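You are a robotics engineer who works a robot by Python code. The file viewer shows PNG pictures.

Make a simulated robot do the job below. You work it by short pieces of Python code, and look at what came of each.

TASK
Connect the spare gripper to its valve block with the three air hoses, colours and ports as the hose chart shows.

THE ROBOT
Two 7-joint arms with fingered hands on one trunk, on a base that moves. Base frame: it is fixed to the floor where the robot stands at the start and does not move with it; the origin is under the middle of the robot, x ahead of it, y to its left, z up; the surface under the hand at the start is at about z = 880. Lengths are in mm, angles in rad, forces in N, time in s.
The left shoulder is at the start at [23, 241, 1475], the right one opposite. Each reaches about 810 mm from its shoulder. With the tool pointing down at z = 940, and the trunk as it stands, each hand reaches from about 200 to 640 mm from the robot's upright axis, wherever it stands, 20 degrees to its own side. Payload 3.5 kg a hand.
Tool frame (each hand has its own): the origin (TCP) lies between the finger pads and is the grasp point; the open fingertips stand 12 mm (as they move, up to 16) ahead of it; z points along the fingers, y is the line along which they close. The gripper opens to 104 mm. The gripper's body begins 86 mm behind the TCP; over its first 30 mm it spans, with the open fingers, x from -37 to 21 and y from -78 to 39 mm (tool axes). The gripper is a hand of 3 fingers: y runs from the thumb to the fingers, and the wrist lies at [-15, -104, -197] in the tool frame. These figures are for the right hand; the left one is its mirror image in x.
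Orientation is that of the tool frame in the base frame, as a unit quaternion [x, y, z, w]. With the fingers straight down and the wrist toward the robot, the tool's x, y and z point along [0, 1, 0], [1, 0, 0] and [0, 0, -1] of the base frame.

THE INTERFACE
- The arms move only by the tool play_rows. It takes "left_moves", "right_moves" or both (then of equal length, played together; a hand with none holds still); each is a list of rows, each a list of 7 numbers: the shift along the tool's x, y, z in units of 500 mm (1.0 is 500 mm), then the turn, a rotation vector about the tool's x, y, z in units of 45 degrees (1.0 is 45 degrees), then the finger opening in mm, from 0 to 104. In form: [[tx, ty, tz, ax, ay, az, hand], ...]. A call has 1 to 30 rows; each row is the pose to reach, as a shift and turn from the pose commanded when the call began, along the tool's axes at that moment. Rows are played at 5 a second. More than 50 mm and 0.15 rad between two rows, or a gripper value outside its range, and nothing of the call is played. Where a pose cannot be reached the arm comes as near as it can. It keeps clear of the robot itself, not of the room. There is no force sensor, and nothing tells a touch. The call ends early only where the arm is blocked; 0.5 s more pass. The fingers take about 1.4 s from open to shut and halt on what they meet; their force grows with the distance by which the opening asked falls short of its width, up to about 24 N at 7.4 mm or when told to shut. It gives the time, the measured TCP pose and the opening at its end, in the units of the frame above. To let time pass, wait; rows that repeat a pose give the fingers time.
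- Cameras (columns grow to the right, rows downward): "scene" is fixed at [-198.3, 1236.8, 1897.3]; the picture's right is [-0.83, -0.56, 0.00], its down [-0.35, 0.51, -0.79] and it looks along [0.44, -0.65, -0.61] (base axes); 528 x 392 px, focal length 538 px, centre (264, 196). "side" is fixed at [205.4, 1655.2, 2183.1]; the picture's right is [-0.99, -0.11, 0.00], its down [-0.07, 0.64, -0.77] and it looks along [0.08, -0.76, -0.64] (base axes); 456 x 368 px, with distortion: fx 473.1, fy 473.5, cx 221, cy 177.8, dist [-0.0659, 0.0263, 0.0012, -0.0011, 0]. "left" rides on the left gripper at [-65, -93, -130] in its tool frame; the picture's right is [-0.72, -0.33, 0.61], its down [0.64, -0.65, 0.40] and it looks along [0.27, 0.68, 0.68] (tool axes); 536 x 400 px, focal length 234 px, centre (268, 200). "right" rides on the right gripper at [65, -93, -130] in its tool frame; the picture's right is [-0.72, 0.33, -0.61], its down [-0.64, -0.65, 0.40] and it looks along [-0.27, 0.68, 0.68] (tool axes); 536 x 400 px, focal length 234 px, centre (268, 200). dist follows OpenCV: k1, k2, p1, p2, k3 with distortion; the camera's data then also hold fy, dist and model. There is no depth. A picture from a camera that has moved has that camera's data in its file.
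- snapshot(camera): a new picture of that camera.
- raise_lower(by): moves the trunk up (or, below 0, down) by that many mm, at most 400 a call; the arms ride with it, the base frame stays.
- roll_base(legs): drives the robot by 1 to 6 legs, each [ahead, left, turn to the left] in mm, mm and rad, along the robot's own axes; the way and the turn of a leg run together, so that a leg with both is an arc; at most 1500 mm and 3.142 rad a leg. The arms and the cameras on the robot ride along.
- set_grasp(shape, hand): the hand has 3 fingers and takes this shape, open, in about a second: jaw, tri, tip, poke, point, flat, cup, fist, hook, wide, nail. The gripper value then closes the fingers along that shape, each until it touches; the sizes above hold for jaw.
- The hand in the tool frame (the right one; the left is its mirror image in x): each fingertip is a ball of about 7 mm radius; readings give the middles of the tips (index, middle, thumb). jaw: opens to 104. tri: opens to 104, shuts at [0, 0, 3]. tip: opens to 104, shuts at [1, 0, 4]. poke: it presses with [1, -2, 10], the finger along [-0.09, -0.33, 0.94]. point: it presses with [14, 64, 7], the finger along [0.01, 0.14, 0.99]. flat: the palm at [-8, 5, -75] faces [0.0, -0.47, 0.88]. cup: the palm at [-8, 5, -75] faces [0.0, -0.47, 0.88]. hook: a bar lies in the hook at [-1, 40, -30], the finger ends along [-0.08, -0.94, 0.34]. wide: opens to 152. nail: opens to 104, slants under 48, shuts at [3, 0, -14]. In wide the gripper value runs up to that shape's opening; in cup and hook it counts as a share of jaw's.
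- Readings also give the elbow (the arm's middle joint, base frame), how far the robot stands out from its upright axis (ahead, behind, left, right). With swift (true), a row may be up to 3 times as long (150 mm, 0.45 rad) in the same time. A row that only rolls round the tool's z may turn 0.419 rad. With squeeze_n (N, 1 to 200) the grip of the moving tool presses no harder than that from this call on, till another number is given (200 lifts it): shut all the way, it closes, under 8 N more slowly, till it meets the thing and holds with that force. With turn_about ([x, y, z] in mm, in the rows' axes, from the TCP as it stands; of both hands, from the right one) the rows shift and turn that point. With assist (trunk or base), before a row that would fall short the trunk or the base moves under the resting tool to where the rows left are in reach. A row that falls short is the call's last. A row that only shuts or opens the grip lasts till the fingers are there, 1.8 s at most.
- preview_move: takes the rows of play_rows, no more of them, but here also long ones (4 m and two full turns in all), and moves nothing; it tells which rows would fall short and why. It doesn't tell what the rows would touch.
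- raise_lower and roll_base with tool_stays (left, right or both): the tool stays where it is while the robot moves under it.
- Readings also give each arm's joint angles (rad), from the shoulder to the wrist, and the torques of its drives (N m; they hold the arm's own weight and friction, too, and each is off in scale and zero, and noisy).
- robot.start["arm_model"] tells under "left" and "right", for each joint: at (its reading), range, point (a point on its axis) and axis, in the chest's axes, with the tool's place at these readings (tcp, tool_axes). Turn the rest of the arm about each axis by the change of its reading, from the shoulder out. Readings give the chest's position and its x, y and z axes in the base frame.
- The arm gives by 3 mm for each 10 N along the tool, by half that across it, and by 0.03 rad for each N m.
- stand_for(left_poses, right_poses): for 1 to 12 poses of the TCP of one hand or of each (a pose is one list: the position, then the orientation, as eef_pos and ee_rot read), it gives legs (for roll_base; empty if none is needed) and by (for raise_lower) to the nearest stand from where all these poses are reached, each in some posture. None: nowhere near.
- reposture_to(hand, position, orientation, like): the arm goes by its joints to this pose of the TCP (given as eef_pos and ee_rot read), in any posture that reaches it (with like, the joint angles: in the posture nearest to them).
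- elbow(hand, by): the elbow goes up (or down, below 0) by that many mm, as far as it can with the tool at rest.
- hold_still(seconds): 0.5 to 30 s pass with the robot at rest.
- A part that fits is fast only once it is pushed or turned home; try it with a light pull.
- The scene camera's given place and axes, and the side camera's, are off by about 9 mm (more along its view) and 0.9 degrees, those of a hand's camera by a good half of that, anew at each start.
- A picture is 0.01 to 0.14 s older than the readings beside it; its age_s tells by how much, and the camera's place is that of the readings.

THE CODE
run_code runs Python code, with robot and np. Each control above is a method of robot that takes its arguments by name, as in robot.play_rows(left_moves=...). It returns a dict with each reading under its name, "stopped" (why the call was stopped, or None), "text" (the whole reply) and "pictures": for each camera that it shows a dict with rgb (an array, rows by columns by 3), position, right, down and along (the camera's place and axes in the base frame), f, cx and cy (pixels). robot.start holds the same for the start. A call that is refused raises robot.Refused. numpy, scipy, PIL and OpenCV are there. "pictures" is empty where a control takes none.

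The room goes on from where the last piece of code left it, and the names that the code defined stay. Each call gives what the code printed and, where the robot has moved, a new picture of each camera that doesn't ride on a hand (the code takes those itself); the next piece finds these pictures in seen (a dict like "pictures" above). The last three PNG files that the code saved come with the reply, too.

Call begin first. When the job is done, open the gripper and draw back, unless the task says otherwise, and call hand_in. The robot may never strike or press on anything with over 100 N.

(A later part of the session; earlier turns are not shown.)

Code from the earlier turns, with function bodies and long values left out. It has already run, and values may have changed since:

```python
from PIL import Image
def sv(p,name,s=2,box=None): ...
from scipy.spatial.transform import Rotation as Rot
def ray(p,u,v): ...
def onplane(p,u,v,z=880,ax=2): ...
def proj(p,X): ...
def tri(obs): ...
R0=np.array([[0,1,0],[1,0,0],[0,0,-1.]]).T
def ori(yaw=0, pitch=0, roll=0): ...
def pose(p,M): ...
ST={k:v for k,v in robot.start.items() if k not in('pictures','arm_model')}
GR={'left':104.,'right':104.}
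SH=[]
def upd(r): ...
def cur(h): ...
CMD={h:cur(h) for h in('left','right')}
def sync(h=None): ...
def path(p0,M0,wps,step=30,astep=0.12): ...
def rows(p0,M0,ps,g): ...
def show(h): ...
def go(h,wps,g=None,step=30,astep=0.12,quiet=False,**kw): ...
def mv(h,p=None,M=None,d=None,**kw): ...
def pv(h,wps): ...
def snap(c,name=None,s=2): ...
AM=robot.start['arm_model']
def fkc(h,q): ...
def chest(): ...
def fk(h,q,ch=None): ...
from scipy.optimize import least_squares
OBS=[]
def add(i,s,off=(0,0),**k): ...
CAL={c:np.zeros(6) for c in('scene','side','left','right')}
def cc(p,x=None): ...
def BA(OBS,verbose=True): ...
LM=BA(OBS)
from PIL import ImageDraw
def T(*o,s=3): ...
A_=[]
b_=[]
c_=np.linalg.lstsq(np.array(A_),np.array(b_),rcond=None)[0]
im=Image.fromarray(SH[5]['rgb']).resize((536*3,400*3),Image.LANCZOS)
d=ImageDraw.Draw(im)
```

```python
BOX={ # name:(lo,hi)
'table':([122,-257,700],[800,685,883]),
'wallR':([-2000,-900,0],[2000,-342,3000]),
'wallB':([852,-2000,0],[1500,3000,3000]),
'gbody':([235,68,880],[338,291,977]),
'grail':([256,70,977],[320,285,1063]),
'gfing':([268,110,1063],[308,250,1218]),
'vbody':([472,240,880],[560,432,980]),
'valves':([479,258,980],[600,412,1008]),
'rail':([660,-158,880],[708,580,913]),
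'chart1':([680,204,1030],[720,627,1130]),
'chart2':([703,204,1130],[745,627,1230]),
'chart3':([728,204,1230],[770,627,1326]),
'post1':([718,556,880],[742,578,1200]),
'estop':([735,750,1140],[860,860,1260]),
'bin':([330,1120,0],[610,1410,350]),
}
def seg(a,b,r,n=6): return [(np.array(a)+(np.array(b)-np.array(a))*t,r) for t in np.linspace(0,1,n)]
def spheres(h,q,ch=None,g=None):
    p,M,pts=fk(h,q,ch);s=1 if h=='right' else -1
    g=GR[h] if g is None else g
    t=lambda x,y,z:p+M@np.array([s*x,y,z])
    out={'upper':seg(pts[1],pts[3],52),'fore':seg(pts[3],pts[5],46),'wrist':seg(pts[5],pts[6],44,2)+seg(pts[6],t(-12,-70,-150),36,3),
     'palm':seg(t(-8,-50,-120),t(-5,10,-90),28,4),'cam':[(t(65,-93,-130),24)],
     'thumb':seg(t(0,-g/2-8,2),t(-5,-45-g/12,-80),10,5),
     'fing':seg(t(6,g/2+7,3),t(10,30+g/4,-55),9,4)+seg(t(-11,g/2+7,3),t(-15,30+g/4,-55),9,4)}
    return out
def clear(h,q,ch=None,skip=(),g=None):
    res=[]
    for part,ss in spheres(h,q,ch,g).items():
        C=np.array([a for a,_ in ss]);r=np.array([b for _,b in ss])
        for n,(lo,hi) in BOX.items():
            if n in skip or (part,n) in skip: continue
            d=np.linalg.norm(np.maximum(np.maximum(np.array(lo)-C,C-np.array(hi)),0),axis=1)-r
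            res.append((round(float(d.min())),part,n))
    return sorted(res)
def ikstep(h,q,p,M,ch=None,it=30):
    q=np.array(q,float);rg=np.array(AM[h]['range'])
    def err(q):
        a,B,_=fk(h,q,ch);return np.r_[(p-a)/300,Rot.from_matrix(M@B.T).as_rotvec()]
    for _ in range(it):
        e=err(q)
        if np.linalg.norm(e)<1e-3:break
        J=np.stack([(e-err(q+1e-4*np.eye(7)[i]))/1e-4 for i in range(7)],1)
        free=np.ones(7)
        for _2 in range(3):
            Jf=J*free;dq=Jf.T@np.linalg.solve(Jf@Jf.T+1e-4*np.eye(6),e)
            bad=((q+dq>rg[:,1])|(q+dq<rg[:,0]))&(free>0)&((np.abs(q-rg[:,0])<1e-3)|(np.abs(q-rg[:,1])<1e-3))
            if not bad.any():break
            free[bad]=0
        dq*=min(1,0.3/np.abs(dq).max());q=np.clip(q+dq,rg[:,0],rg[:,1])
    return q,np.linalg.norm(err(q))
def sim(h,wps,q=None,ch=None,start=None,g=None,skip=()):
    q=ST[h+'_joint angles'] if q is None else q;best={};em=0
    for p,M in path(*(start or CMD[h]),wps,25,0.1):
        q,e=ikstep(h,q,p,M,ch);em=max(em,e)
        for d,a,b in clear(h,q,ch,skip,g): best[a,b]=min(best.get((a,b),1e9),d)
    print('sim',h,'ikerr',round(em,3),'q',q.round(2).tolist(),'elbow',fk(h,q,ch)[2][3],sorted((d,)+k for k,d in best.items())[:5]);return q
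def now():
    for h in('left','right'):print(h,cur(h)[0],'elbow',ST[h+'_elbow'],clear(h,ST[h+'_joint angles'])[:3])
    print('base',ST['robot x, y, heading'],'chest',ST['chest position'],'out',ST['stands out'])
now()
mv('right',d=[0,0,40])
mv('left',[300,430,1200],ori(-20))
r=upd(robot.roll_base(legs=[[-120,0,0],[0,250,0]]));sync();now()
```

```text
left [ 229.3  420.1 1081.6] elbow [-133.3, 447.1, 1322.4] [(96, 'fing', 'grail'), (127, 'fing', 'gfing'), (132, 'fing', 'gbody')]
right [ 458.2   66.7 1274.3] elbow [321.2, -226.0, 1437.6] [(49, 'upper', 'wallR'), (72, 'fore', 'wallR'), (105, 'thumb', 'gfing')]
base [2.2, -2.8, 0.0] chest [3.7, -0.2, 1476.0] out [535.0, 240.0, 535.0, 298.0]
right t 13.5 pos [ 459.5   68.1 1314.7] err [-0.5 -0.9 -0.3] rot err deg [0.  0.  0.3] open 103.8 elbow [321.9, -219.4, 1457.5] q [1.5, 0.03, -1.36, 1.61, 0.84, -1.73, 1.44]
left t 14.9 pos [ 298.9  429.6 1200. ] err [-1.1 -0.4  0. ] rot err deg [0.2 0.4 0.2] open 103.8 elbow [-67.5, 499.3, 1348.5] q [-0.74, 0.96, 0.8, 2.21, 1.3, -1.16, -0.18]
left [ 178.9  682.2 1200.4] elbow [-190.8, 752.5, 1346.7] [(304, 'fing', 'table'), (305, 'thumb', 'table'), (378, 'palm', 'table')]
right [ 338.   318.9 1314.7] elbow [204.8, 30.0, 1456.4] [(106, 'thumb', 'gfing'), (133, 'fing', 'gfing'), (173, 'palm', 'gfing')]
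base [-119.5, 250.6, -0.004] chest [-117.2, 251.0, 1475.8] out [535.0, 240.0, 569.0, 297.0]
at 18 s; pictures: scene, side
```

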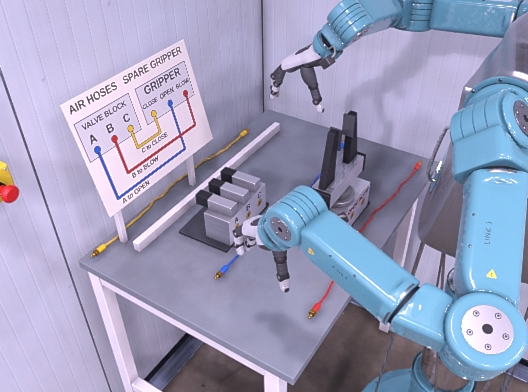

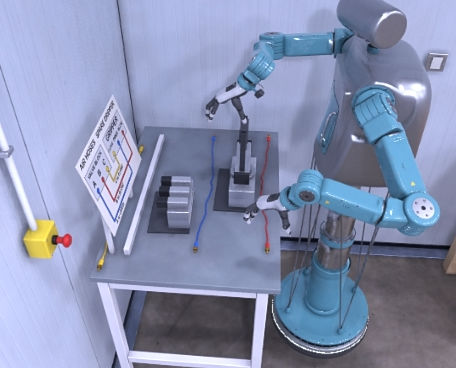

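```python
def sgo(h,wps,g=None,n=4,lim=25,step=25,astep=0.1,skip=(),**kw):
    if g is not None: GR[h]=g
    ps=path(*CMD[h],wps,step,astep)
    while ps:
        ch,ps=ps[:n],ps[n:]
        q=ST[h+'_joint angles']
        for p,M in ch:
            q,e=ikstep(h,q,p,M)
            c=[k for k in clear(h,q,skip=skip) if k[1] not in('thumb','fing') or k[2] not in('table','vbody','gbody','valves','rail')]
            if c[0][0]<lim: print('HALT predicted',c[:3],p);show(h);return False
        if not go(h,ch,quiet=True,step=50,astep=0.149,**kw): return False
    show(h);print('  clear',clear(h,ST[h+'_joint angles'],skip=skip)[:4]);return True
sim('right',[([300,-70,1315],ori(0))])
sgo('right',[([300,-70,1315],ori(0))])
snap('right','a.png',2)
now()
```

```text
sim right ikerr 0.0 q [1.32, 1.34, -1.15, 2.22, 1.13, -1.32, 0.89] elbow [  -2.3 -277.  1463.4] [(13, 'upper', 'wallR'), (19, 'fore', 'wallR'), (85, 'thumb', 'gfing'), (107, 'fing', 'gfing'), (160, 'palm', 'gfing')]
HALT predicted [(20, 'upper', 'wallR'), (26, 'fore', 'wallR'), (174, 'thumb', 'gfing')] [ 302.4  -45.7 1315. ]
right t 21.8 pos [ 309.8   25.5 1315. ] err [ 0.3 -1.7  0.1] rot err deg [-0.1 -0.1  0.3] open 103.8 elbow [78.5, -234.5, 1457.0] q [1.43, 1.03, -1.26, 2.24, 1.02, -1.5, 1.16]
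shot 12 right
left [ 179.7  681.5 1199.4] elbow [-187.0, 748.6, 1348.4] [(303, 'fing', 'table'), (304, 'thumb', 'table'), (378, 'palm', 'table')]
right [ 309.8   25.5 1315. ] elbow [78.5, -234.5, 1457.0] [(56, 'upper', 'wallR'), (62, 'fore', 'wallR'), (117, 'thumb', 'gfing')]
base [-119.5, 250.9, -0.004] chest [-117.5, 251.0, 1477.0] out [507.0, 240.0, 567.0, 551.0]
at 22 s; pictures: scene, side, a.png
```

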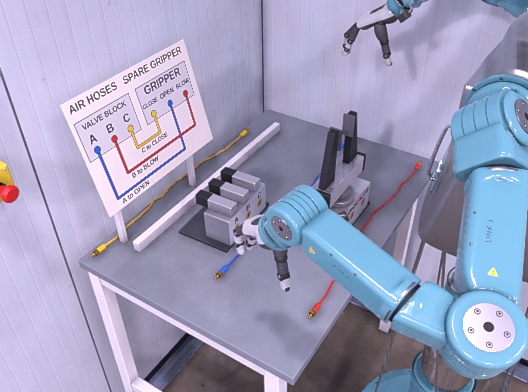

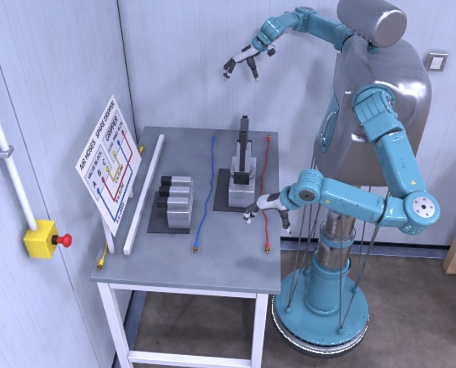

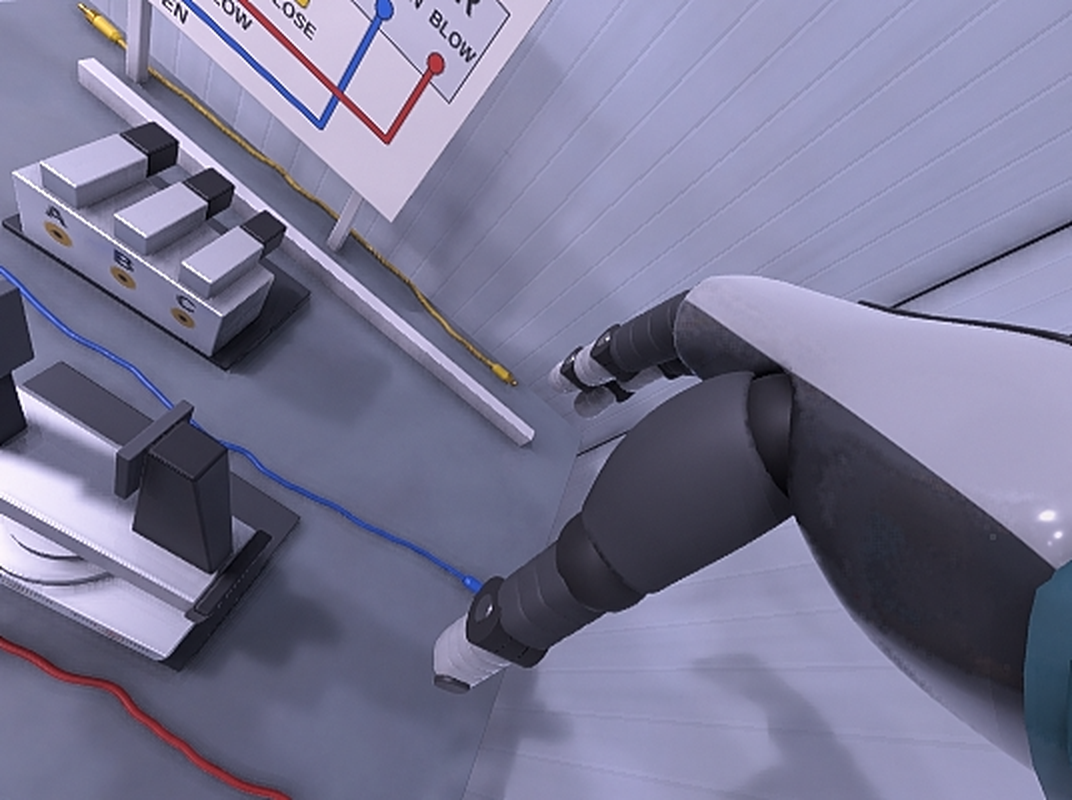

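```python
r=upd(robot.elbow(hand='right',by=-170));print(r['text'][:200]);show('right')
sgo('right',[([300,-70,1315],ori(0))])
now()
```

```text
t: 23.3
left_eef_pos: [179.8, 681.7, 1199.3]
left_ee_rot: [0.818, 0.575, -0.001, -0.003]
left_opening: 103.8
left_shape: jaw
left_fingertips: [[-5.7, 58.1, 3.1], [11.0, 58.9, 3.7], [-0.2, -59.0, 1.6]]
right t 23.3 pos [ 309.9   25.9 1314.7] err [ 0.4 -1.3 -0.2] rot err deg [0.1 0.1 0.2] open 103.8 elbow [99.3, -154.7, 1312.6] q [0.78, 0.62, -0.41, 2.24, 0.68, -1.99, 0.74]
right t 24.8 pos [ 302.5  -70.4 1314.5] err [ 2.5 -0.4 -0.5] rot err deg [0.2 0.2 0.2] open 103.8 elbow [20.8, -239.9, 1356.6] q [0.64, 1.01, -0.27, 2.21, 0.97, -1.69, 0.67]
  clear [(50, 'upper', 'wallR'), (56, 'fore', 'wallR'), (195, 'thumb', 'gfing'), (196, 'fing', 'gfing')]
left [ 179.8  681.8 1199.3] elbow [-186.5, 752.4, 1355.1] [(304, 'fing', 'table'), (305, 'thumb', 'table'), (378, 'palm', 'table')]
right [ 302.5  -70.4 1314.5] elbow [20.8, -239.9, 1356.6] [(50, 'upper', 'wallR'), (56, 'fore', 'wallR'), (195, 'thumb', 'gfing')]
base [-119.4, 251.0, -0.004] chest [-116.1, 252.6, 1476.2] out [498.0, 240.0, 568.0, 570.0]
at 25 s; pictures: scene, side
```

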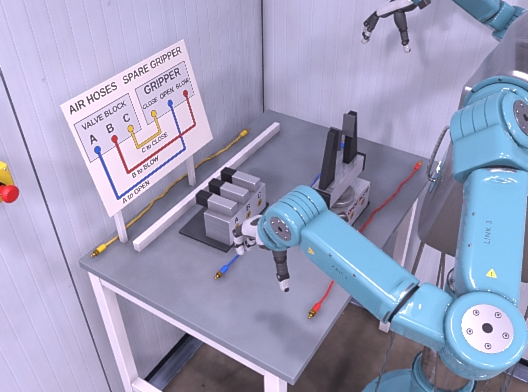

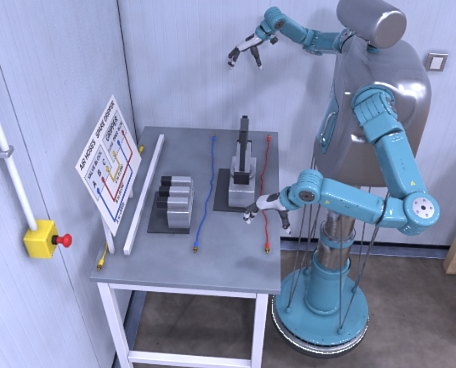

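```python
r=upd(robot.roll_base(legs=[[40,60,0]]));sync();now()
r=upd(robot.raise_lower(by=-130));sync();now()
def grip(h,g,n=1,**kw):
    GR[h]=g
    r=upd(robot.play_rows(**{h+'_moves':[[0,0,0,0,0,0,float(g)]]*n},**kw));print(h,'opening',ST[h+'_opening'],ST[h+'_fingertips'])
grip('left',16)
p=snap('left')
def overlay(p,pts,name,s=3,box=None,r=3):
    im=Image.fromarray(p['rgb']);box=box or (0,0,im.width,im.height)
    im=im.crop(box);im=im.resize((int(im.width*s),int(im.height*s)),Image.BICUBIC);d=ImageDraw.Draw(im);c=cc(p)
    for n,X in (pts.items() if isinstance(pts,dict) else [('',x) for x in pts]):
        if (np.array(X)-c['position'])@c['along']<10: continue
        u,v=(proj(c,X)-box[:2])*s;d.ellipse([u-r,v-r,u+r,v+r],outline='lime');d.text((u+4,v+2),str(n),fill='lime')
    if name: im.save(name)
    return im
tp,M=cur('left')
overlay(p,{x:tp+M@np.array([x,0,3]) for x in range(-50,61,10)},'a.png')
```

```text
left [ 221.3  741.3 1199.9] elbow [-147.5, 809.8, 1349.8] [(304, 'fing', 'table'), (313, 'thumb', 'table'), (381, 'palm', 'table')]
right [ 343.1   -9.3 1314.9] elbow [65.0, -182.4, 1359.0] [(110, 'upper', 'wallR'), (116, 'fore', 'wallR'), (143, 'thumb', 'gfing')]
base [-82.5, 309.8, 0.004] chest [-75.1, 312.0, 1475.8] out [499.0, 240.0, 569.0, 568.0]
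left [ 219.4  739.4 1070.9] elbow [-137.7, 788.5, 1183.9] [(179, 'fing', 'table'), (192, 'thumb', 'table'), (256, 'palm', 'table')]
right [ 340.2  -10.  1185.6] elbow [64.3, -191.9, 1243.6] [(91, 'cam', 'gfing'), (99, 'upper', 'wallR'), (105, 'fore', 'wallR')]
base [-82.4, 310.0, 0.004] chest [-64.1, 311.4, 1347.0] out [498.0, 240.0, 553.0, 580.0]
left opening 16.6 [[-5.9, 6.9, 1.9], [10.6, 12.6, 1.9], [-1.1, -7.3, -0.4]]
shot 13 left
at 30 s; pictures: scene, side, a.png
```

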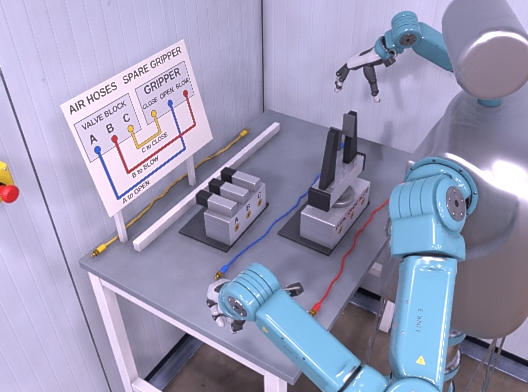

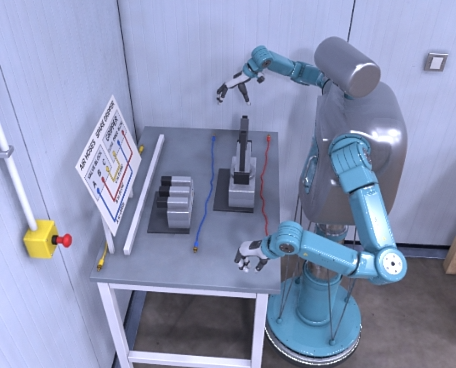

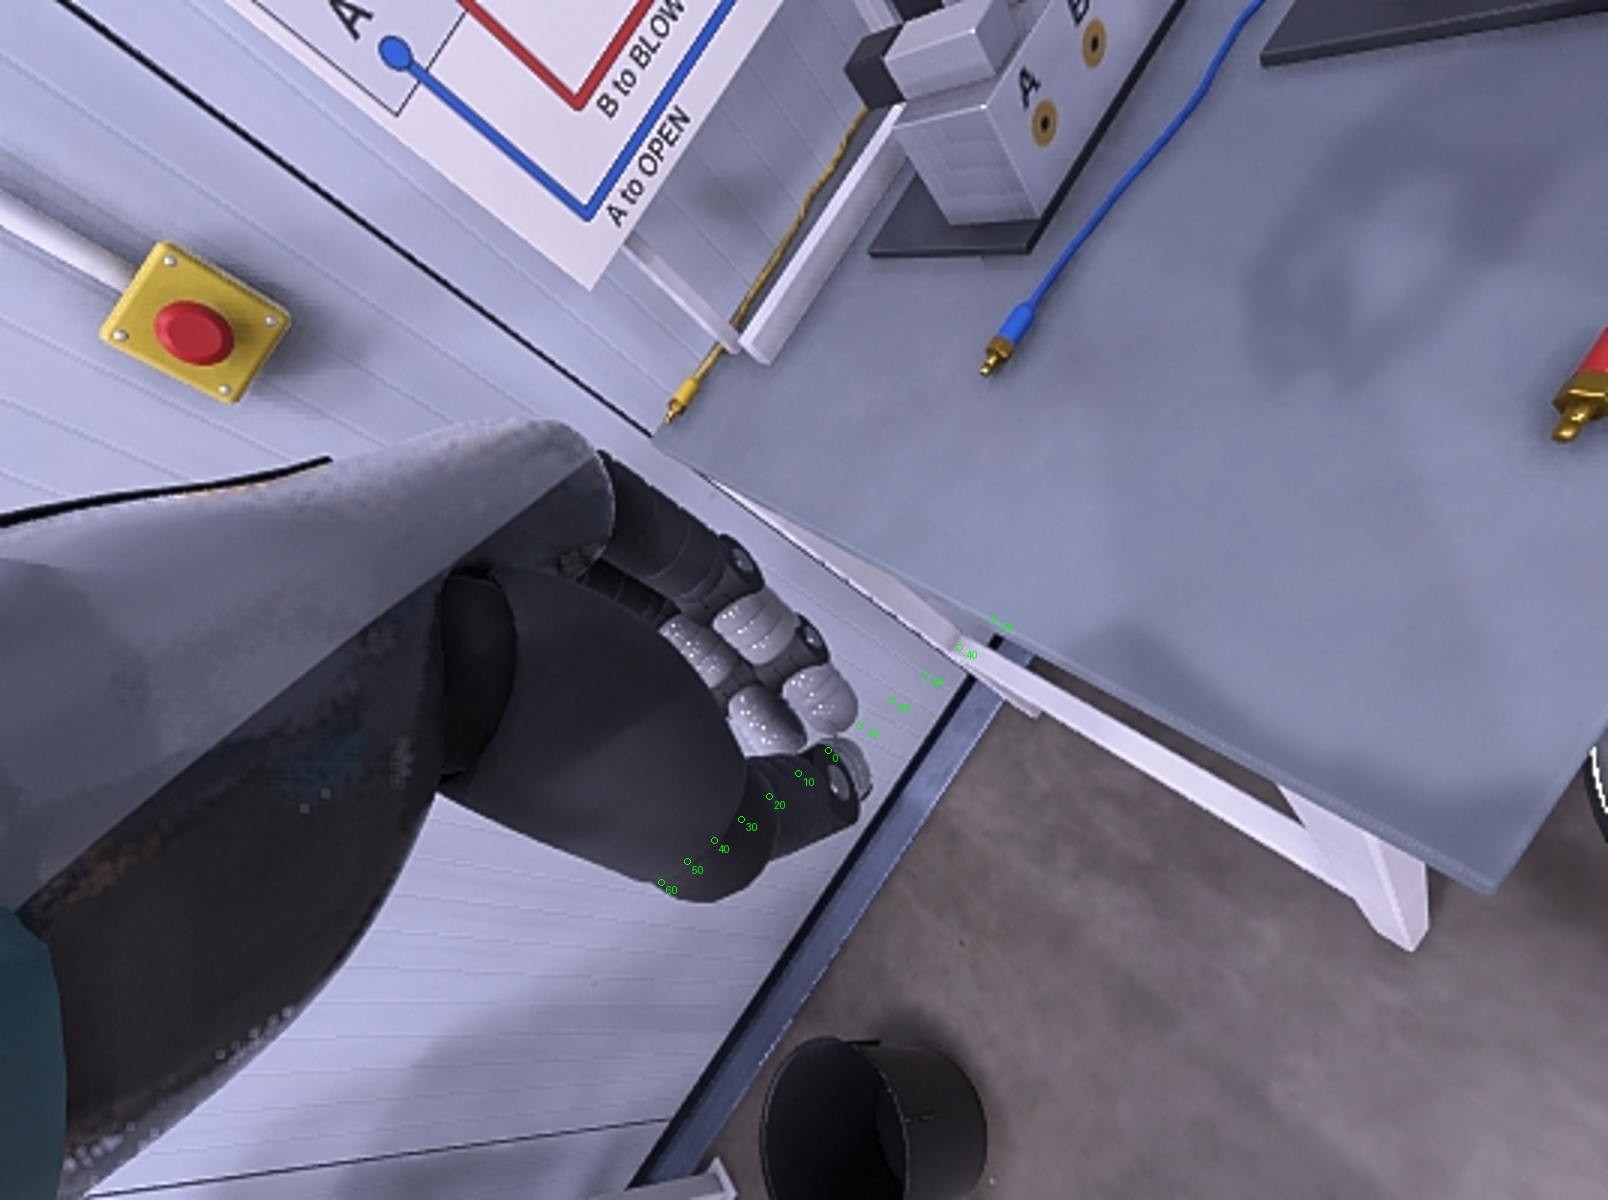

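```python
r=upd(robot.hold_still(seconds=1));print(ST['left_opening'],ST['left_fingertips'])
for g in (0,30,45,30,20):
    grip('left',g);r=upd(robot.hold_still(seconds=.5));print('   ',ST['left_opening'],ST['left_fingertips'])
grip('left',45)
print(ST['chest axes'])
```

```text
14.9 [[-5.8, 15.1, 4.2], [11.7, 15.1, 3.9], [0.5, -16.7, 3.4]]
left opening 0.0 [[-7.2, 4.5, 3.1], [10.9, 4.5, 3.0], [1.0, -3.3, 2.6]]
    0.0 [[-7.2, 4.5, 3.1], [10.9, 4.5, 3.0], [1.5, 1.0, 0.0]]
left opening 29.2 [[-5.9, 21.3, 4.0], [10.5, 22.2, 4.3], [-0.3, -23.4, 2.7]]
    29.0 [[-5.7, 22.2, 4.2], [10.5, 22.2, 4.3], [-0.3, -23.4, 2.7]]
left opening 43.8 [[-5.2, 29.1, 4.2], [10.9, 30.0, 4.0], [-0.5, -30.2, 2.7]]
    44.0 [[-5.2, 29.1, 4.2], [10.9, 30.0, 4.0], [-0.5, -30.2, 2.7]]
left opening 30.4 [[-6.0, 21.7, 4.1], [11.0, 22.1, 3.8], [-0.6, -20.9, 1.5]]
    30.7 [[-6.1, 22.0, 4.3], [11.0, 22.1, 3.8], [-0.4, -21.9, 2.7]]
left opening 18.8 [[-5.5, 16.7, 4.0], [11.4, 17.0, 4.2], [0.3, -17.7, 2.9]]
    19.1 [[-5.5, 16.7, 4.0], [11.4, 17.0, 4.2], [0.3, -17.7, 2.9]]
left opening 42.8 [[-6.8, 28.3, 3.6], [10.6, 30.2, 4.2], [0.4, -29.5, 2.4]]
[[0.9991, 0.0001, -0.0427], [-0.0001, 1.0, 0.0], [0.0427, 0.0, 0.9991]]
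at 41 s; pictures: scene, side
```

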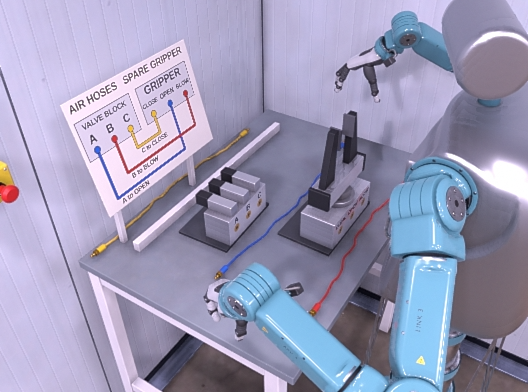

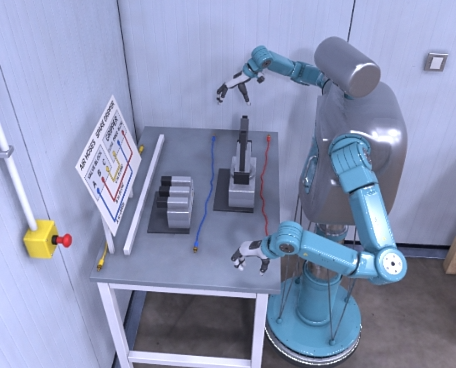

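```python
def ori(yaw=0,pitch=0,roll=0):
    return Rot.from_euler('z',yaw,degrees=True).as_matrix()@R0@Rot.from_euler('x',pitch,degrees=True).as_matrix()@Rot.from_euler('y',roll,degrees=True).as_matrix()
def mosaic(ims,name,cols=2):
    w=max(i.width for i in ims);h=max(i.height for i in ims);n=len(ims);rws=-(-n//cols)
    m=Image.new('RGB',(w*cols,h*rws))
    for k,i in enumerate(ims): m.paste(i,(w*(k%cols),h*(k//cols)))
    m.save(name)
def rest(t=0.5): upd(robot.hold_still(seconds=t))
V=[([260,560,1010],ori(-25,0,0)),([370,470,1010],ori(-35,-30,0)),([380,440,1000],ori(-50,0,20)),([380,500,1010],ori(-50,-15,-15))]
q=None;st=None
for w in V:
    q=sim('left',[w],q=q,start=st);st=(np.array(w[0],float),w[1])
ims=[]
for w in V:
    if not sgo('left',[w],n=8):break
    rest();p=snap('left');ims.append(overlay(p,{k:LM[k] for k in('A','B','C','CL','OP','BL','rLt','bLt')},None,s=1.5))
mosaic(ims,'a.png')
```

```text
sim left ikerr 0.0 q [-0.14, 0.79, -0.1, 2.4, 0.67, -1.29, 0.22] elbow [ -53.8  765.2 1131. ] [(115, 'fing', 'table'), (115, 'thumb', 'table'), (189, 'palm', 'table'), (210, 'fing', 'vbody'), (220, 'fing', 'valves')]
sim left ikerr 0.0 q [0.01, 0.6, -0.3, 2.07, 0.71, -0.63, -0.15] elbow [ -24.3  715.2 1091.5] [(81, 'fing', 'vbody'), (88, 'fing', 'valves'), (100, 'thumb', 'table'), (118, 'fing', 'table'), (124, 'thumb', 'vbody')]
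sim left ikerr 0.0 q [0.42, 0.45, -0.63, 2.02, 0.39, -1.32, -0.19] elbow [  81.3  667.2 1095.3] [(59, 'fing', 'vbody'), (63, 'fing', 'valves'), (100, 'thumb', 'table'), (103, 'fing', 'table'), (107, 'thumb', 'vbody')]
sim left ikerr 0.0 q [0.38, 0.61, -0.28, 1.67, 1.39, -1.18, -0.58] elbow [  65.3  719.2 1118.2] [(59, 'fing', 'vbody'), (66, 'fing', 'valves'), (105, 'thumb', 'table'), (106, 'fing', 'table'), (109, 'thumb', 'vbody')]
left t 42.6 pos [ 261.5  561.8 1009.4] err [ 1.5  1.8 -0.6] rot err deg [0.1 0.2 0.3] open 42.8 elbow [-54.1, 764.8, 1126.3] q [-0.13, 0.79, -0.09, 2.39, 0.68, -1.3, 0.21]
  clear [(115, 'fing', 'table'), (115, 'thumb', 'table'), (189, 'palm', 'table'), (209, 'fing', 'vbody')]
shot 14 left
left t 44.8 pos [ 369.8  470.7 1008.3] err [-0.2  0.7 -1.7] rot err deg [0.3 0.3 0.1] open 42.7 elbow [-22.3, 713.5, 1090.4] q [0.01, 0.59, -0.29, 2.06, 0.73, -0.64, -0.18]
  clear [(80, 'fing', 'vbody'), (87, 'fing', 'valves'), (99, 'thumb', 'table'), (124, 'thumb', 'vbody')]
shot 15 left
left t 47.0 pos [380.8 441.6 999.1] err [ 0.8  1.6 -0.9] rot err deg [ 0.2  0.2 -0.1] open 42.7 elbow [79.5, 666.2, 1096.8] q [0.42, 0.45, -0.62, 2.01, 0.39, -1.32, -0.2]
  clear [(57, 'fing', 'vbody'), (63, 'fing', 'valves'), (101, 'fing', 'table'), (104, 'thumb', 'table')]
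shot 16 left
left t 49.6 pos [ 380.7  501.6 1009.2] err [ 0.7  1.6 -0.8] rot err deg [ 0.2 -0.3  0.1] open 42.7 elbow [63.8, 715.4, 1116.4] q [0.38, 0.6, -0.27, 1.66, 1.38, -1.19, -0.59]
  clear [(80, 'fing', 'vbody'), (94, 'fing', 'valves'), (107, 'thumb', 'table'), (120, 'fing', 'table')]
shot 17 left
at 50 s; pictures: scene, side, a.png
```

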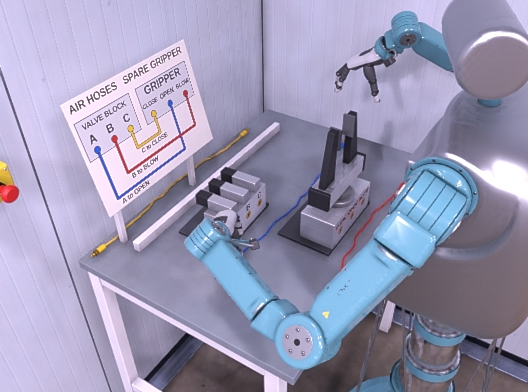

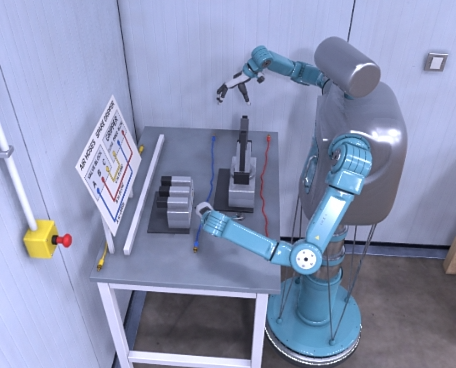

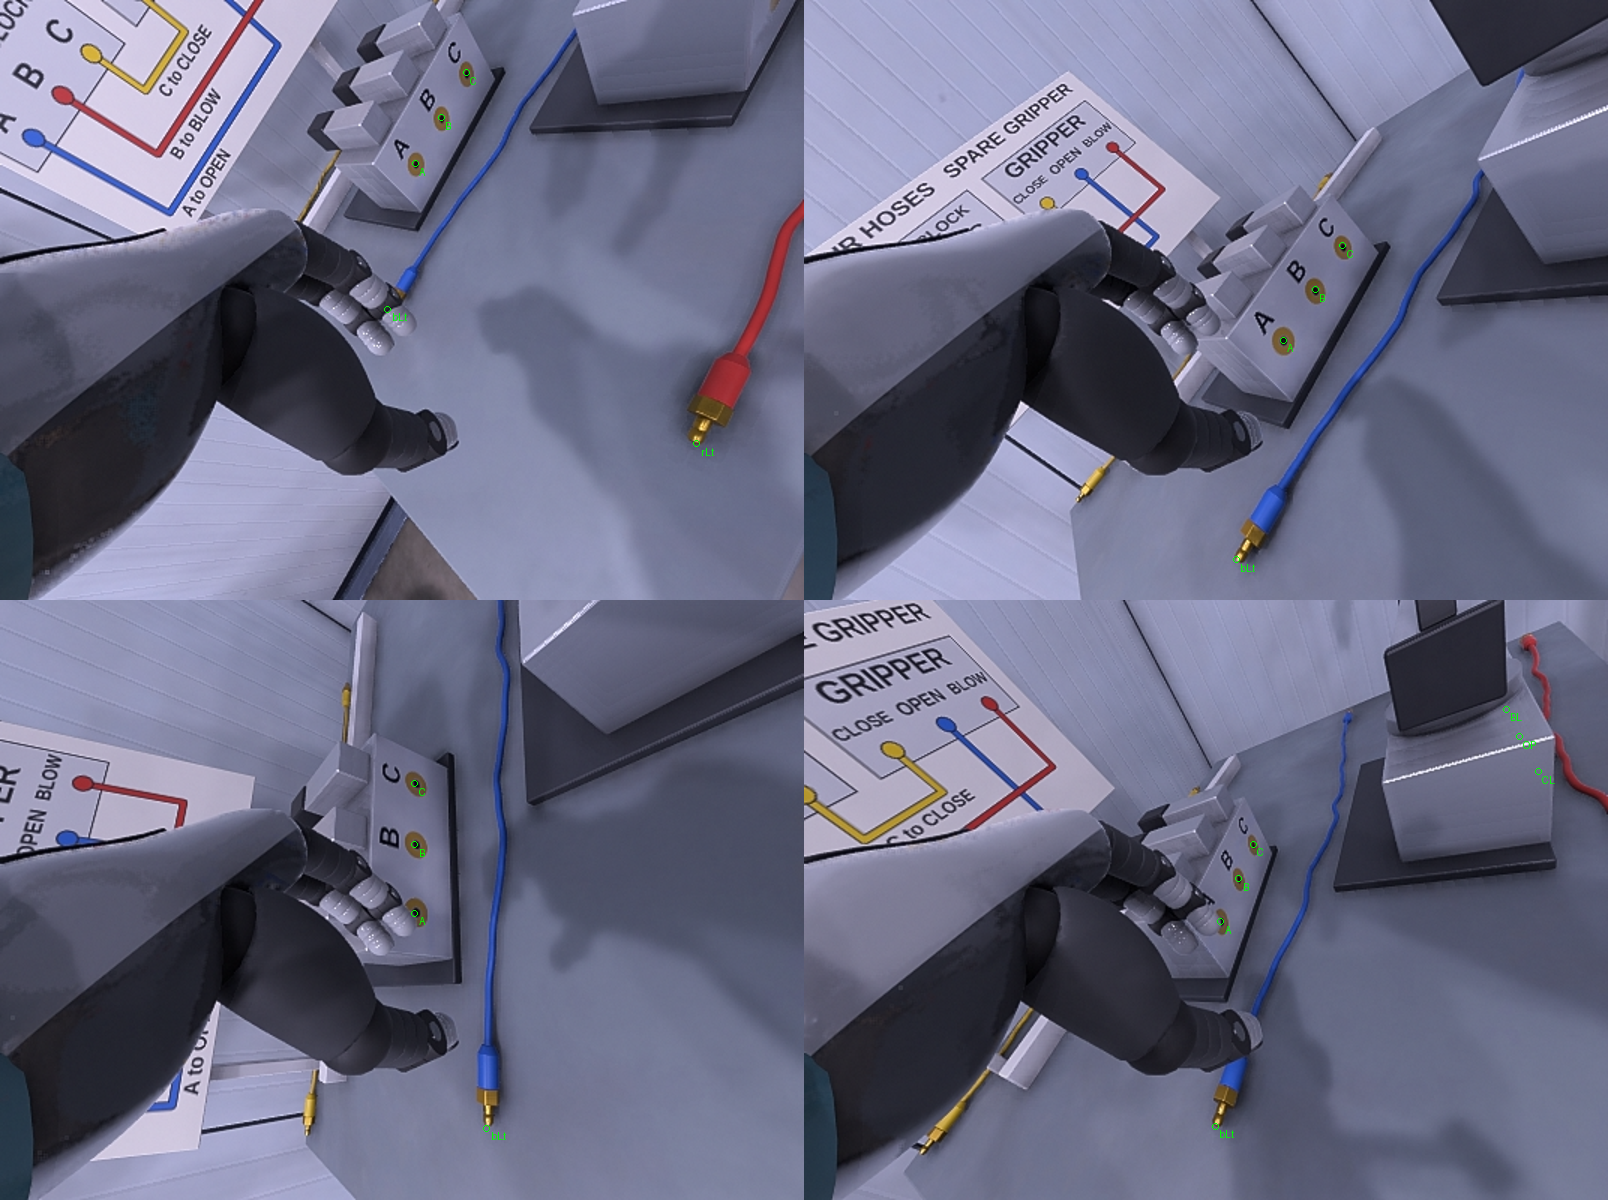

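```python
from scipy.ndimage import map_coordinates,gaussian_filter
def face(yaw): 
    a=np.radians(yaw);return np.array([np.cos(a),np.sin(a),0]),np.array([-np.sin(a),np.cos(a),0]),np.array([0,0,1.])
FY={'A':4.1,'B':4.1,'C':4.1,'CL':1.6,'OP':1.6,'BL':1.6}
def sample(p,uv,order=1):
    return np.stack([map_coordinates(p['rgb'][...,k].astype(float),[uv[...,1]-.5,uv[...,0]-.5],order=order,mode='nearest') for k in range(3)],-1)
def rect(p,X,e1,e2,hw=18,res=.25,hh=None):
    g=np.arange(-hw,hw+1e-6,res);g2=g if hh is None else np.arange(-hh,hh+1e-6,res);a,b=np.meshgrid(g,g2)
    uv=proj(cc(p),(X+a[...,None]*e1+b[...,None]*e2).reshape(-1,3)).reshape(a.shape+(2,))
    return np.clip(sample(p,uv,3),0,255),a,b,uv
def ringfit(p,name,X=None):
    X=LM[name].copy() if X is None else np.array(X);n,t,up=face(FY[name]);c=cc(p)
    if (X-c['position'])@n<25 or (X-c['position'])@c['along']<20:return None
    u0=proj(c,X)
    if not(12<u0[0]<p['rgb'].shape[1]-12 and 12<u0[1]<p['rgb'].shape[0]-12):return None
    cs=X+13*(np.cos(np.linspace(0,6.28,30))[:,None]*t+np.sin(np.linspace(0,6.28,30))[:,None]*up);e=proj(c,cs)
    x0,y0=np.maximum(np.floor(e.min(0)-3),0).astype(int);x1,y1=np.ceil(e.max(0)+3).astype(int)
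    im=p['rgb'][y0:y1,x0:x1].astype(float);H,W=im.shape[:2]
    Y=(im[...,0]+im[...,1])/2-im[...,2]
    ss=4;uu,vv=np.meshgrid(x0+(np.arange(W*ss)+.5)/ss,y0+(np.arange(H*ss)+.5)/ss)
    d=c['along']+((uu-c['cx'])/c['f'])[...,None]*c['right']+((vv-c['cy'])/c['f'])[...,None]*c['down']
    Pp=c['position']+d*(((X-c['position'])@n)/(d@n))[...,None]-X;a=Pp@t;b=Pp@up
    def model(x):
        r=np.hypot(a-x[0],b-x[1]);o=1/(1+np.exp(np.clip((r-x[2])/.25,-40,40)));i=1/(1+np.exp(np.clip((r-3.8)/.25,-40,40)))
        f=lambda m:gaussian_filter(m,.6*ss).reshape(H,ss,W,ss).mean((1,3)).ravel()
        return np.stack([f(o-i),f(i),np.ones(H*W)],1)
    def res(x):
        A=model(x);k=np.linalg.lstsq(A,Y.ravel(),rcond=None)[0];return A@k-Y.ravel()
    s=least_squares(res,[0,0,11.],diff_step=None,x_scale=1)
    q=1-np.var(s.fun)/np.var(Y)
    Xc=X+s.x[0]*t+s.x[1]*up
    return proj(c,Xc),s.x,q
ims=[]
for i in [2,3,4,6,9,10,11,12,13,14,15,16,17]:
    for n in('A','B','C','CL','OP','BL'):
        r=ringfit(SH[i],n)
        if r and r[2]>.6:
            print(i,n,np.round(r[1],2).tolist(),round(r[2],3))
            im=Image.fromarray(rect(SH[i],LM[n],-face(FY[n])[1],-face(FY[n])[2])[0].astype('uint8'));ImageDraw.Draw(im).text((2,2),f'{i}{n}');ims.append(im)
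mosaic(ims,'a.png',9)
```

```text
2 A [-0.94, 1.48, 12.01] 0.974
2 B [-0.4, 1.85, 12.1] 0.977
2 C [-0.53, 1.78, 12.12] 0.973
3 C [0.17, -2.88, 12.35] 0.886
4 A [-1.19, -2.26, 12.44] 0.978
4 B [-0.97, -2.14, 12.49] 0.983
4 C [-1.19, -2.42, 12.63] 0.982
4 BL [6.27, 20.42, 57.22] 0.642
6 A [1.34, -2.47, 12.48] 0.872
6 B [1.13, -1.97, 12.42] 0.889
6 C [0.03, -1.19, 12.47] 0.896
9 A [-0.23, -0.45, 12.07] 0.981
9 B [0.19, -0.17, 12.14] 0.984
9 C [0.51, 0.18, 12.31] 0.982
10 A [0.24, -2.41, 12.2] 0.96
10 B [0.21, -2.3, 12.04] 0.965
10 C [0.08, -1.83, 12.16] 0.953
11 B [-0.57, -0.09, 11.99] 0.982
11 C [-0.47, -0.31, 12.03] 0.985
11 CL [0.4, 0.97, 12.18] 0.952
11 OP [1.3, 0.91, 12.31] 0.936
11 BL [0.8, 0.35, 12.61] 0.936
12 A [1.13, -0.75, 12.36] 0.948
12 B [0.92, -0.43, 12.36] 0.957
12 C [0.22, 0.05, 12.42] 0.947
12 BL [-17484.62, 4120.89, 17982.23] 0.858
13 A [0.84, -0.83, 12.11] 0.975
13 B [1.25, -0.99, 12.15] 0.972
14 A [0.05, -1.11, 11.94] 0.982
14 B [0.62, -1.05, 11.97] 0.982
14 C [0.8, -1.14, 12.03] 0.972
15 A [0.46, -0.74, 12.0] 0.981
15 B [0.93, -0.84, 11.94] 0.979
15 C [1.31, -0.88, 11.86] 0.971
16 A [-1.79, -2.27, 11.38] 0.724
16 B [-0.51, -1.52, 12.03] 0.983
16 C [-0.42, -1.69, 12.08] 0.978
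17 A [-1.42, -1.9, 11.84] 0.707
17 B [0.17, -0.76, 12.03] 0.982
17 C [1.01, -0.75, 12.11] 0.98
at 50 s; pictures: a.png
```

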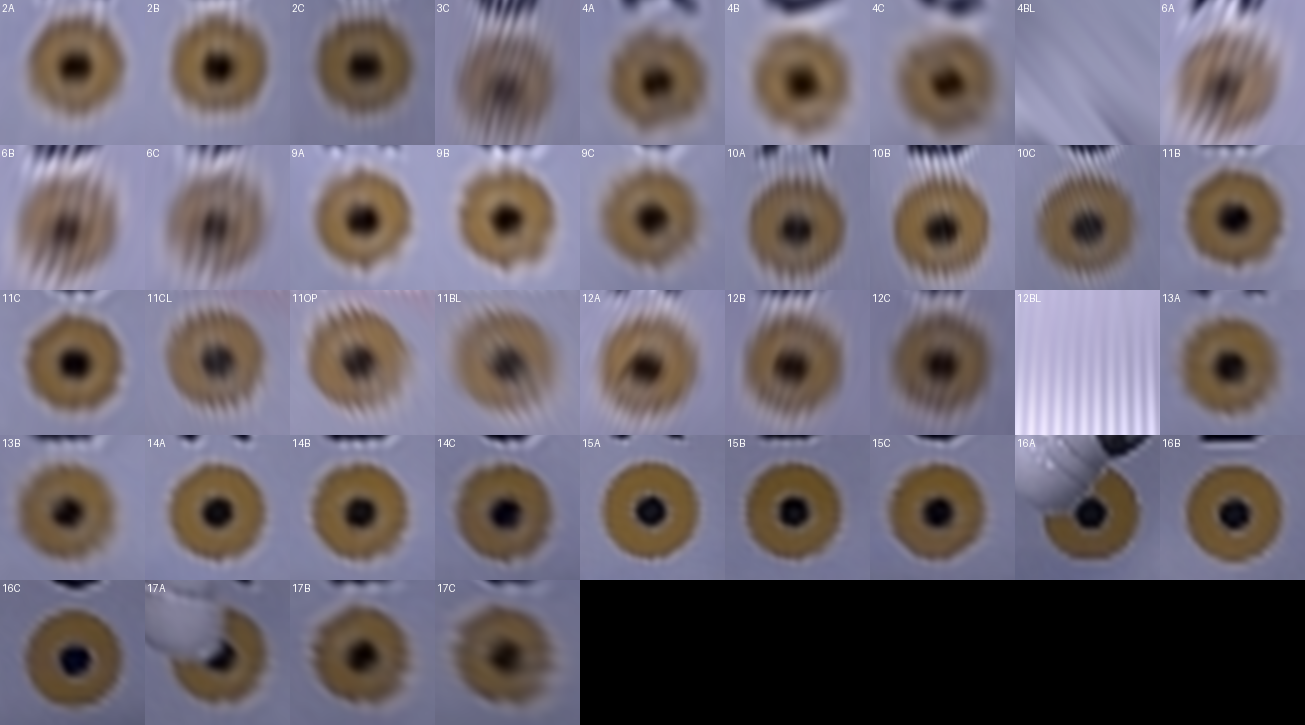

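```python
PORTS=('A','B','C','CL','OP','BL')
W={}
def autoports(ids,thr=.85):
    global OBS
    for i in ids:
        for n in PORTS:
            r=ringfit(SH[i],n)
            if r and r[2]>thr and abs(r[1][2]-12)<.8 and np.hypot(*r[1][:2])<6:
                OBS=[o for o in OBS if o[:2]!=(i,n)]+[(i,n,r[0][0],r[0][1])];W[i,n]=.12 if r[2]>.93 else .25
OBS=[o for o in OBS if o[1]!='t3']
autoports([2,3,4,5,6,9,10,11,12,13,14,15,16,17])
add(13,3,dA=(395,53),cBL=(590,290),v1=(868,256),v2=(1029,254),g1=(1262,67),t1=(651,436),t2=(1494,892),bLt=(981,375),yLt=(667,423),estop=(193,332),railL=(768,364))
add(12,2,dOP=(384,9),dBL=(435,64),cBR=(393,222),yLt=(78,4),yRt=(518,384),v3=(228,371),v4=(311,294),g4=(299,517))
add(14,1.5,dA=(34,137),dB=(63,95),dC=(91,53),g1=(530,132),v2=(417,230),v3=(505,69))
add(15,1.5,(-536,0),dBL=(1113,147),dOP=(1081,174),dCL=(1047,203),cTR=(1070,72),g1=(1437,303),v2=(1286,428),v3=(1390,245))
add(16,1.5,(0,-400),dBL=(82,783),cBR=(255,777),g1=(531,804),v2=(461,984))
add(17,1.5,(-536,-400),dBL=(990,703),dOP=(946,724),dCL=(893,749),cBR=(1114,790),g1=(1334,892),g2=(1556,868))
DSH={}
def BA(verbose=PORTS,sp=.5,sr=1.5,minid=0):
    O=[o for o in OBS if o[0]>=minid]
    names=sorted({o[1] for o in O if sum(1 for k in O if k[1]==o[1])>1})
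    ob=[o for o in O if o[1] in names];ids=sorted({o[0] for o in ob})
    cams=list(CAL)
    X0=[tri([(cc(SH[i]),u,v) for i,n,u,v in ob if n==m])[0] for m in names]
    x0=np.concatenate([CAL[c] for c in cams]+[np.zeros(6*len(ids))]+X0)
    k0=24+6*len(ids);w=np.array([W.get(o[:2],.5) for o in ob])[:,None];uv=np.array([o[2:] for o in ob])
    grp={i:([k for k,o in enumerate(ob) if o[0]==i],[names.index(o[1]) for o in ob if o[0]==i]) for i in ids}
    def res(x):
        X=x[k0:].reshape(-1,3);r=np.zeros((len(ob),2))
        for j,i in enumerate(ids):
            C=cc(SH[i],x[6*cams.index(SH[i]['cam']):][:6]+x[24+6*j:][:6]);r[grp[i][0]]=proj(C,X[grp[i][1]])
        pr=x[:24]/np.array([6,6,9,12,12,12]*2+[4,4,4,7,7,7]*2)
        pr2=x[24:k0]/np.tile([sp]*3+[sr]*3,len(ids))
        return np.concatenate([((r-uv)/w).ravel(),pr,pr2])
    s=least_squares(res,x0,loss='soft_l1',f_scale=2)
    for j,c in enumerate(cams): CAL[c]=s.x[6*j:6*j+6]
    LM.update(dict(zip(names,s.x[k0:].reshape(-1,3))))
    r=s.fun[:2*len(ob)].reshape(-1,2)
    sd=np.sqrt(np.diag(np.linalg.inv(s.jac.T@s.jac)))
    print('chi',np.sqrt((r**2).mean()),[(o[0],o[1],e.round(1)) for o,e in zip(ob,r) if np.linalg.norm(e)>3])
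    for j,c in enumerate(cams):print(c,CAL[c],sd[6*j:6*j+6])
    for j,i in enumerate(ids):DSH[i]=s.x[24+6*j:][:6]
    for j,n in enumerate(names):
        if n in verbose: print(n,LM[n],sd[k0+3*j:k0+3*j+3])
BA(PORTS+('rLt','bLt','g1','g2','v2','v3','t1','t2','yLt','estop'))
for i in DSH:print(i,SH[i]['cam'],DSH[i])
```

```text
chi 0.6840161028876997 [(0, 't1', array([-0.8, -3.6]))]
scene [  7.9  -3.5   2.1 -17.1  -8.   10.4] [4.  3.7 2.7 2.9 3.1 2.5]
side [ 4.9 -1.7  0.1  0.1 -8.9  1.8] [5.  4.2 3.8 2.8 3.2 2.8]
left [-1.4 -1.   3.9 -0.3 -2.5 -5.2] [1.  0.8 0.8 1.5 1.5 1.6]
right [-2.5 -0.2 -0.5 -2.2  4.9 -6.4] [1.6 1.7 1.3 2.8 2.8 2.2]
A [469.7 393.3 930.9] [0.7 0.6 1.1]
B [474.2 333.6 931.1] [0.7 0.6 1.1]
BL [238.4 110.4 931.3] [ 8.5 21.2 20.3]
C [478.7 273.9 931. ] [0.7 0.7 1.1]
CL [236.4 248.2 928.6] [1.9 2.6 4.6]
OP [238.3 177.  927.7] [3.3 6.3 7.9]
bLt [429.2 542.8 891.5] [0.9 0.7 1.5]
estop [ 740.3  804.9 1201.9] [1.8 1.3 1.4]
g1 [394.1 312.  883.8] [0.9 0.9 1.4]
g2 [234.3 307.7 881.8] [0.7 0.8 1.4]
rLt [170.9 518.2 890.6] [0.8 0.8 2. ]
t1 [775.3 683.5 880.8] [2.  1.3 2.1]
t2 [120.1 667.6 880.2] [0.8 1.1 3.2]
v2 [466.8 447.  883.4] [0.9 0.7 1.3]
v3 [484.2 218.6 885. ] [0.9 0.8 1.3]
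yLt [749.2 661.8 891.4] [1.5 1.1 1.6]
0 scene [ 0.  -0.   0.  -0.2 -0.1  0.1]
1 side [ 0.  -0.   0.   0.  -0.1  0. ]
2 left [ 0.2  0.4  0.3 -2.1  1.1  0.3]
3 right [-0.1 -0.1  0.4  0.1  0.2  0.8]
4 left [-0.4  0.1  0.1 -0.6 -1.   0.3]
5 left [ 0.  -0.2 -0.2  0.4 -0.1 -0. ]
6 right [ 0.2  0.  -0.5  0.5  0.1 -0.6]
9 left [ 0.  -0.2  0.5 -0.5  0.4  0.8]
10 left [ 0.1 -0.4  0.4  1.1  0.4 -0.4]
11 left [ 0.2  0.6 -0.6 -0.8 -0.5  1.6]
12 right [-0.1  0.1  0.1 -0.7 -0.1 -0.4]
13 left [ 0.  -0.1  0.1  0.3  0.9 -1.4]
14 left [ 0.1  0.1 -0.6  0.3 -0.8 -0. ]
15 left [ 0.2 -0.2 -0.3  1.4  0.3 -0.4]
16 left [-0.5 -0.   0.3 -0.1 -0.8 -0.5]
17 left [-0.   0.1 -0.1  0.4 -0.  -0.5]
at 50 s; pictures: none, as the robot has not moved
```

```python
def plugview(p,tip,d,res=.125,name=None,back=70,hh=16,ticks=True):
    # view in the plane through the axis that faces the camera
    tip=np.array(tip,float);d=np.array(d,float);d/=np.linalg.norm(d)
    v=tip-25*d-cc(p)['position'];e2=np.cross(v,d);e2/=np.linalg.norm(e2)
    im,a,b,_=rect(p,tip-(back/2-5)*d,d,e2,hw=back/2+5,res=res,hh=hh)
    im=Image.fromarray(im.astype('uint8'));dr=ImageDraw.Draw(im)
    if ticks:
        for s in range(0,back+1,5):
            x=(back-s)/res;dr.line([x,0,x,10],fill='white');dr.text((x-4,12),str(s),fill='white')
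        for s in range(-15,16,5):
            y=(hh+s)/res;dr.line([im.width-10,y,im.width,y],fill='white')
    dr.text((2,im.height-12),f"{p['id']} ang {np.degrees(np.arccos(v@d/np.linalg.norm(v))):.0f} dist {np.linalg.norm(v):.0f}",fill='white')
    return im
mosaic([plugview(SH[i],LM['rLt'],[-.08,1,0]) for i in(4,5,14)]+[plugview(SH[i],LM['bLt'],[0.02,1,0]) for i in(10,15,16)],'a.png',2)
```

```text
at 50 s; pictures: a.png
```

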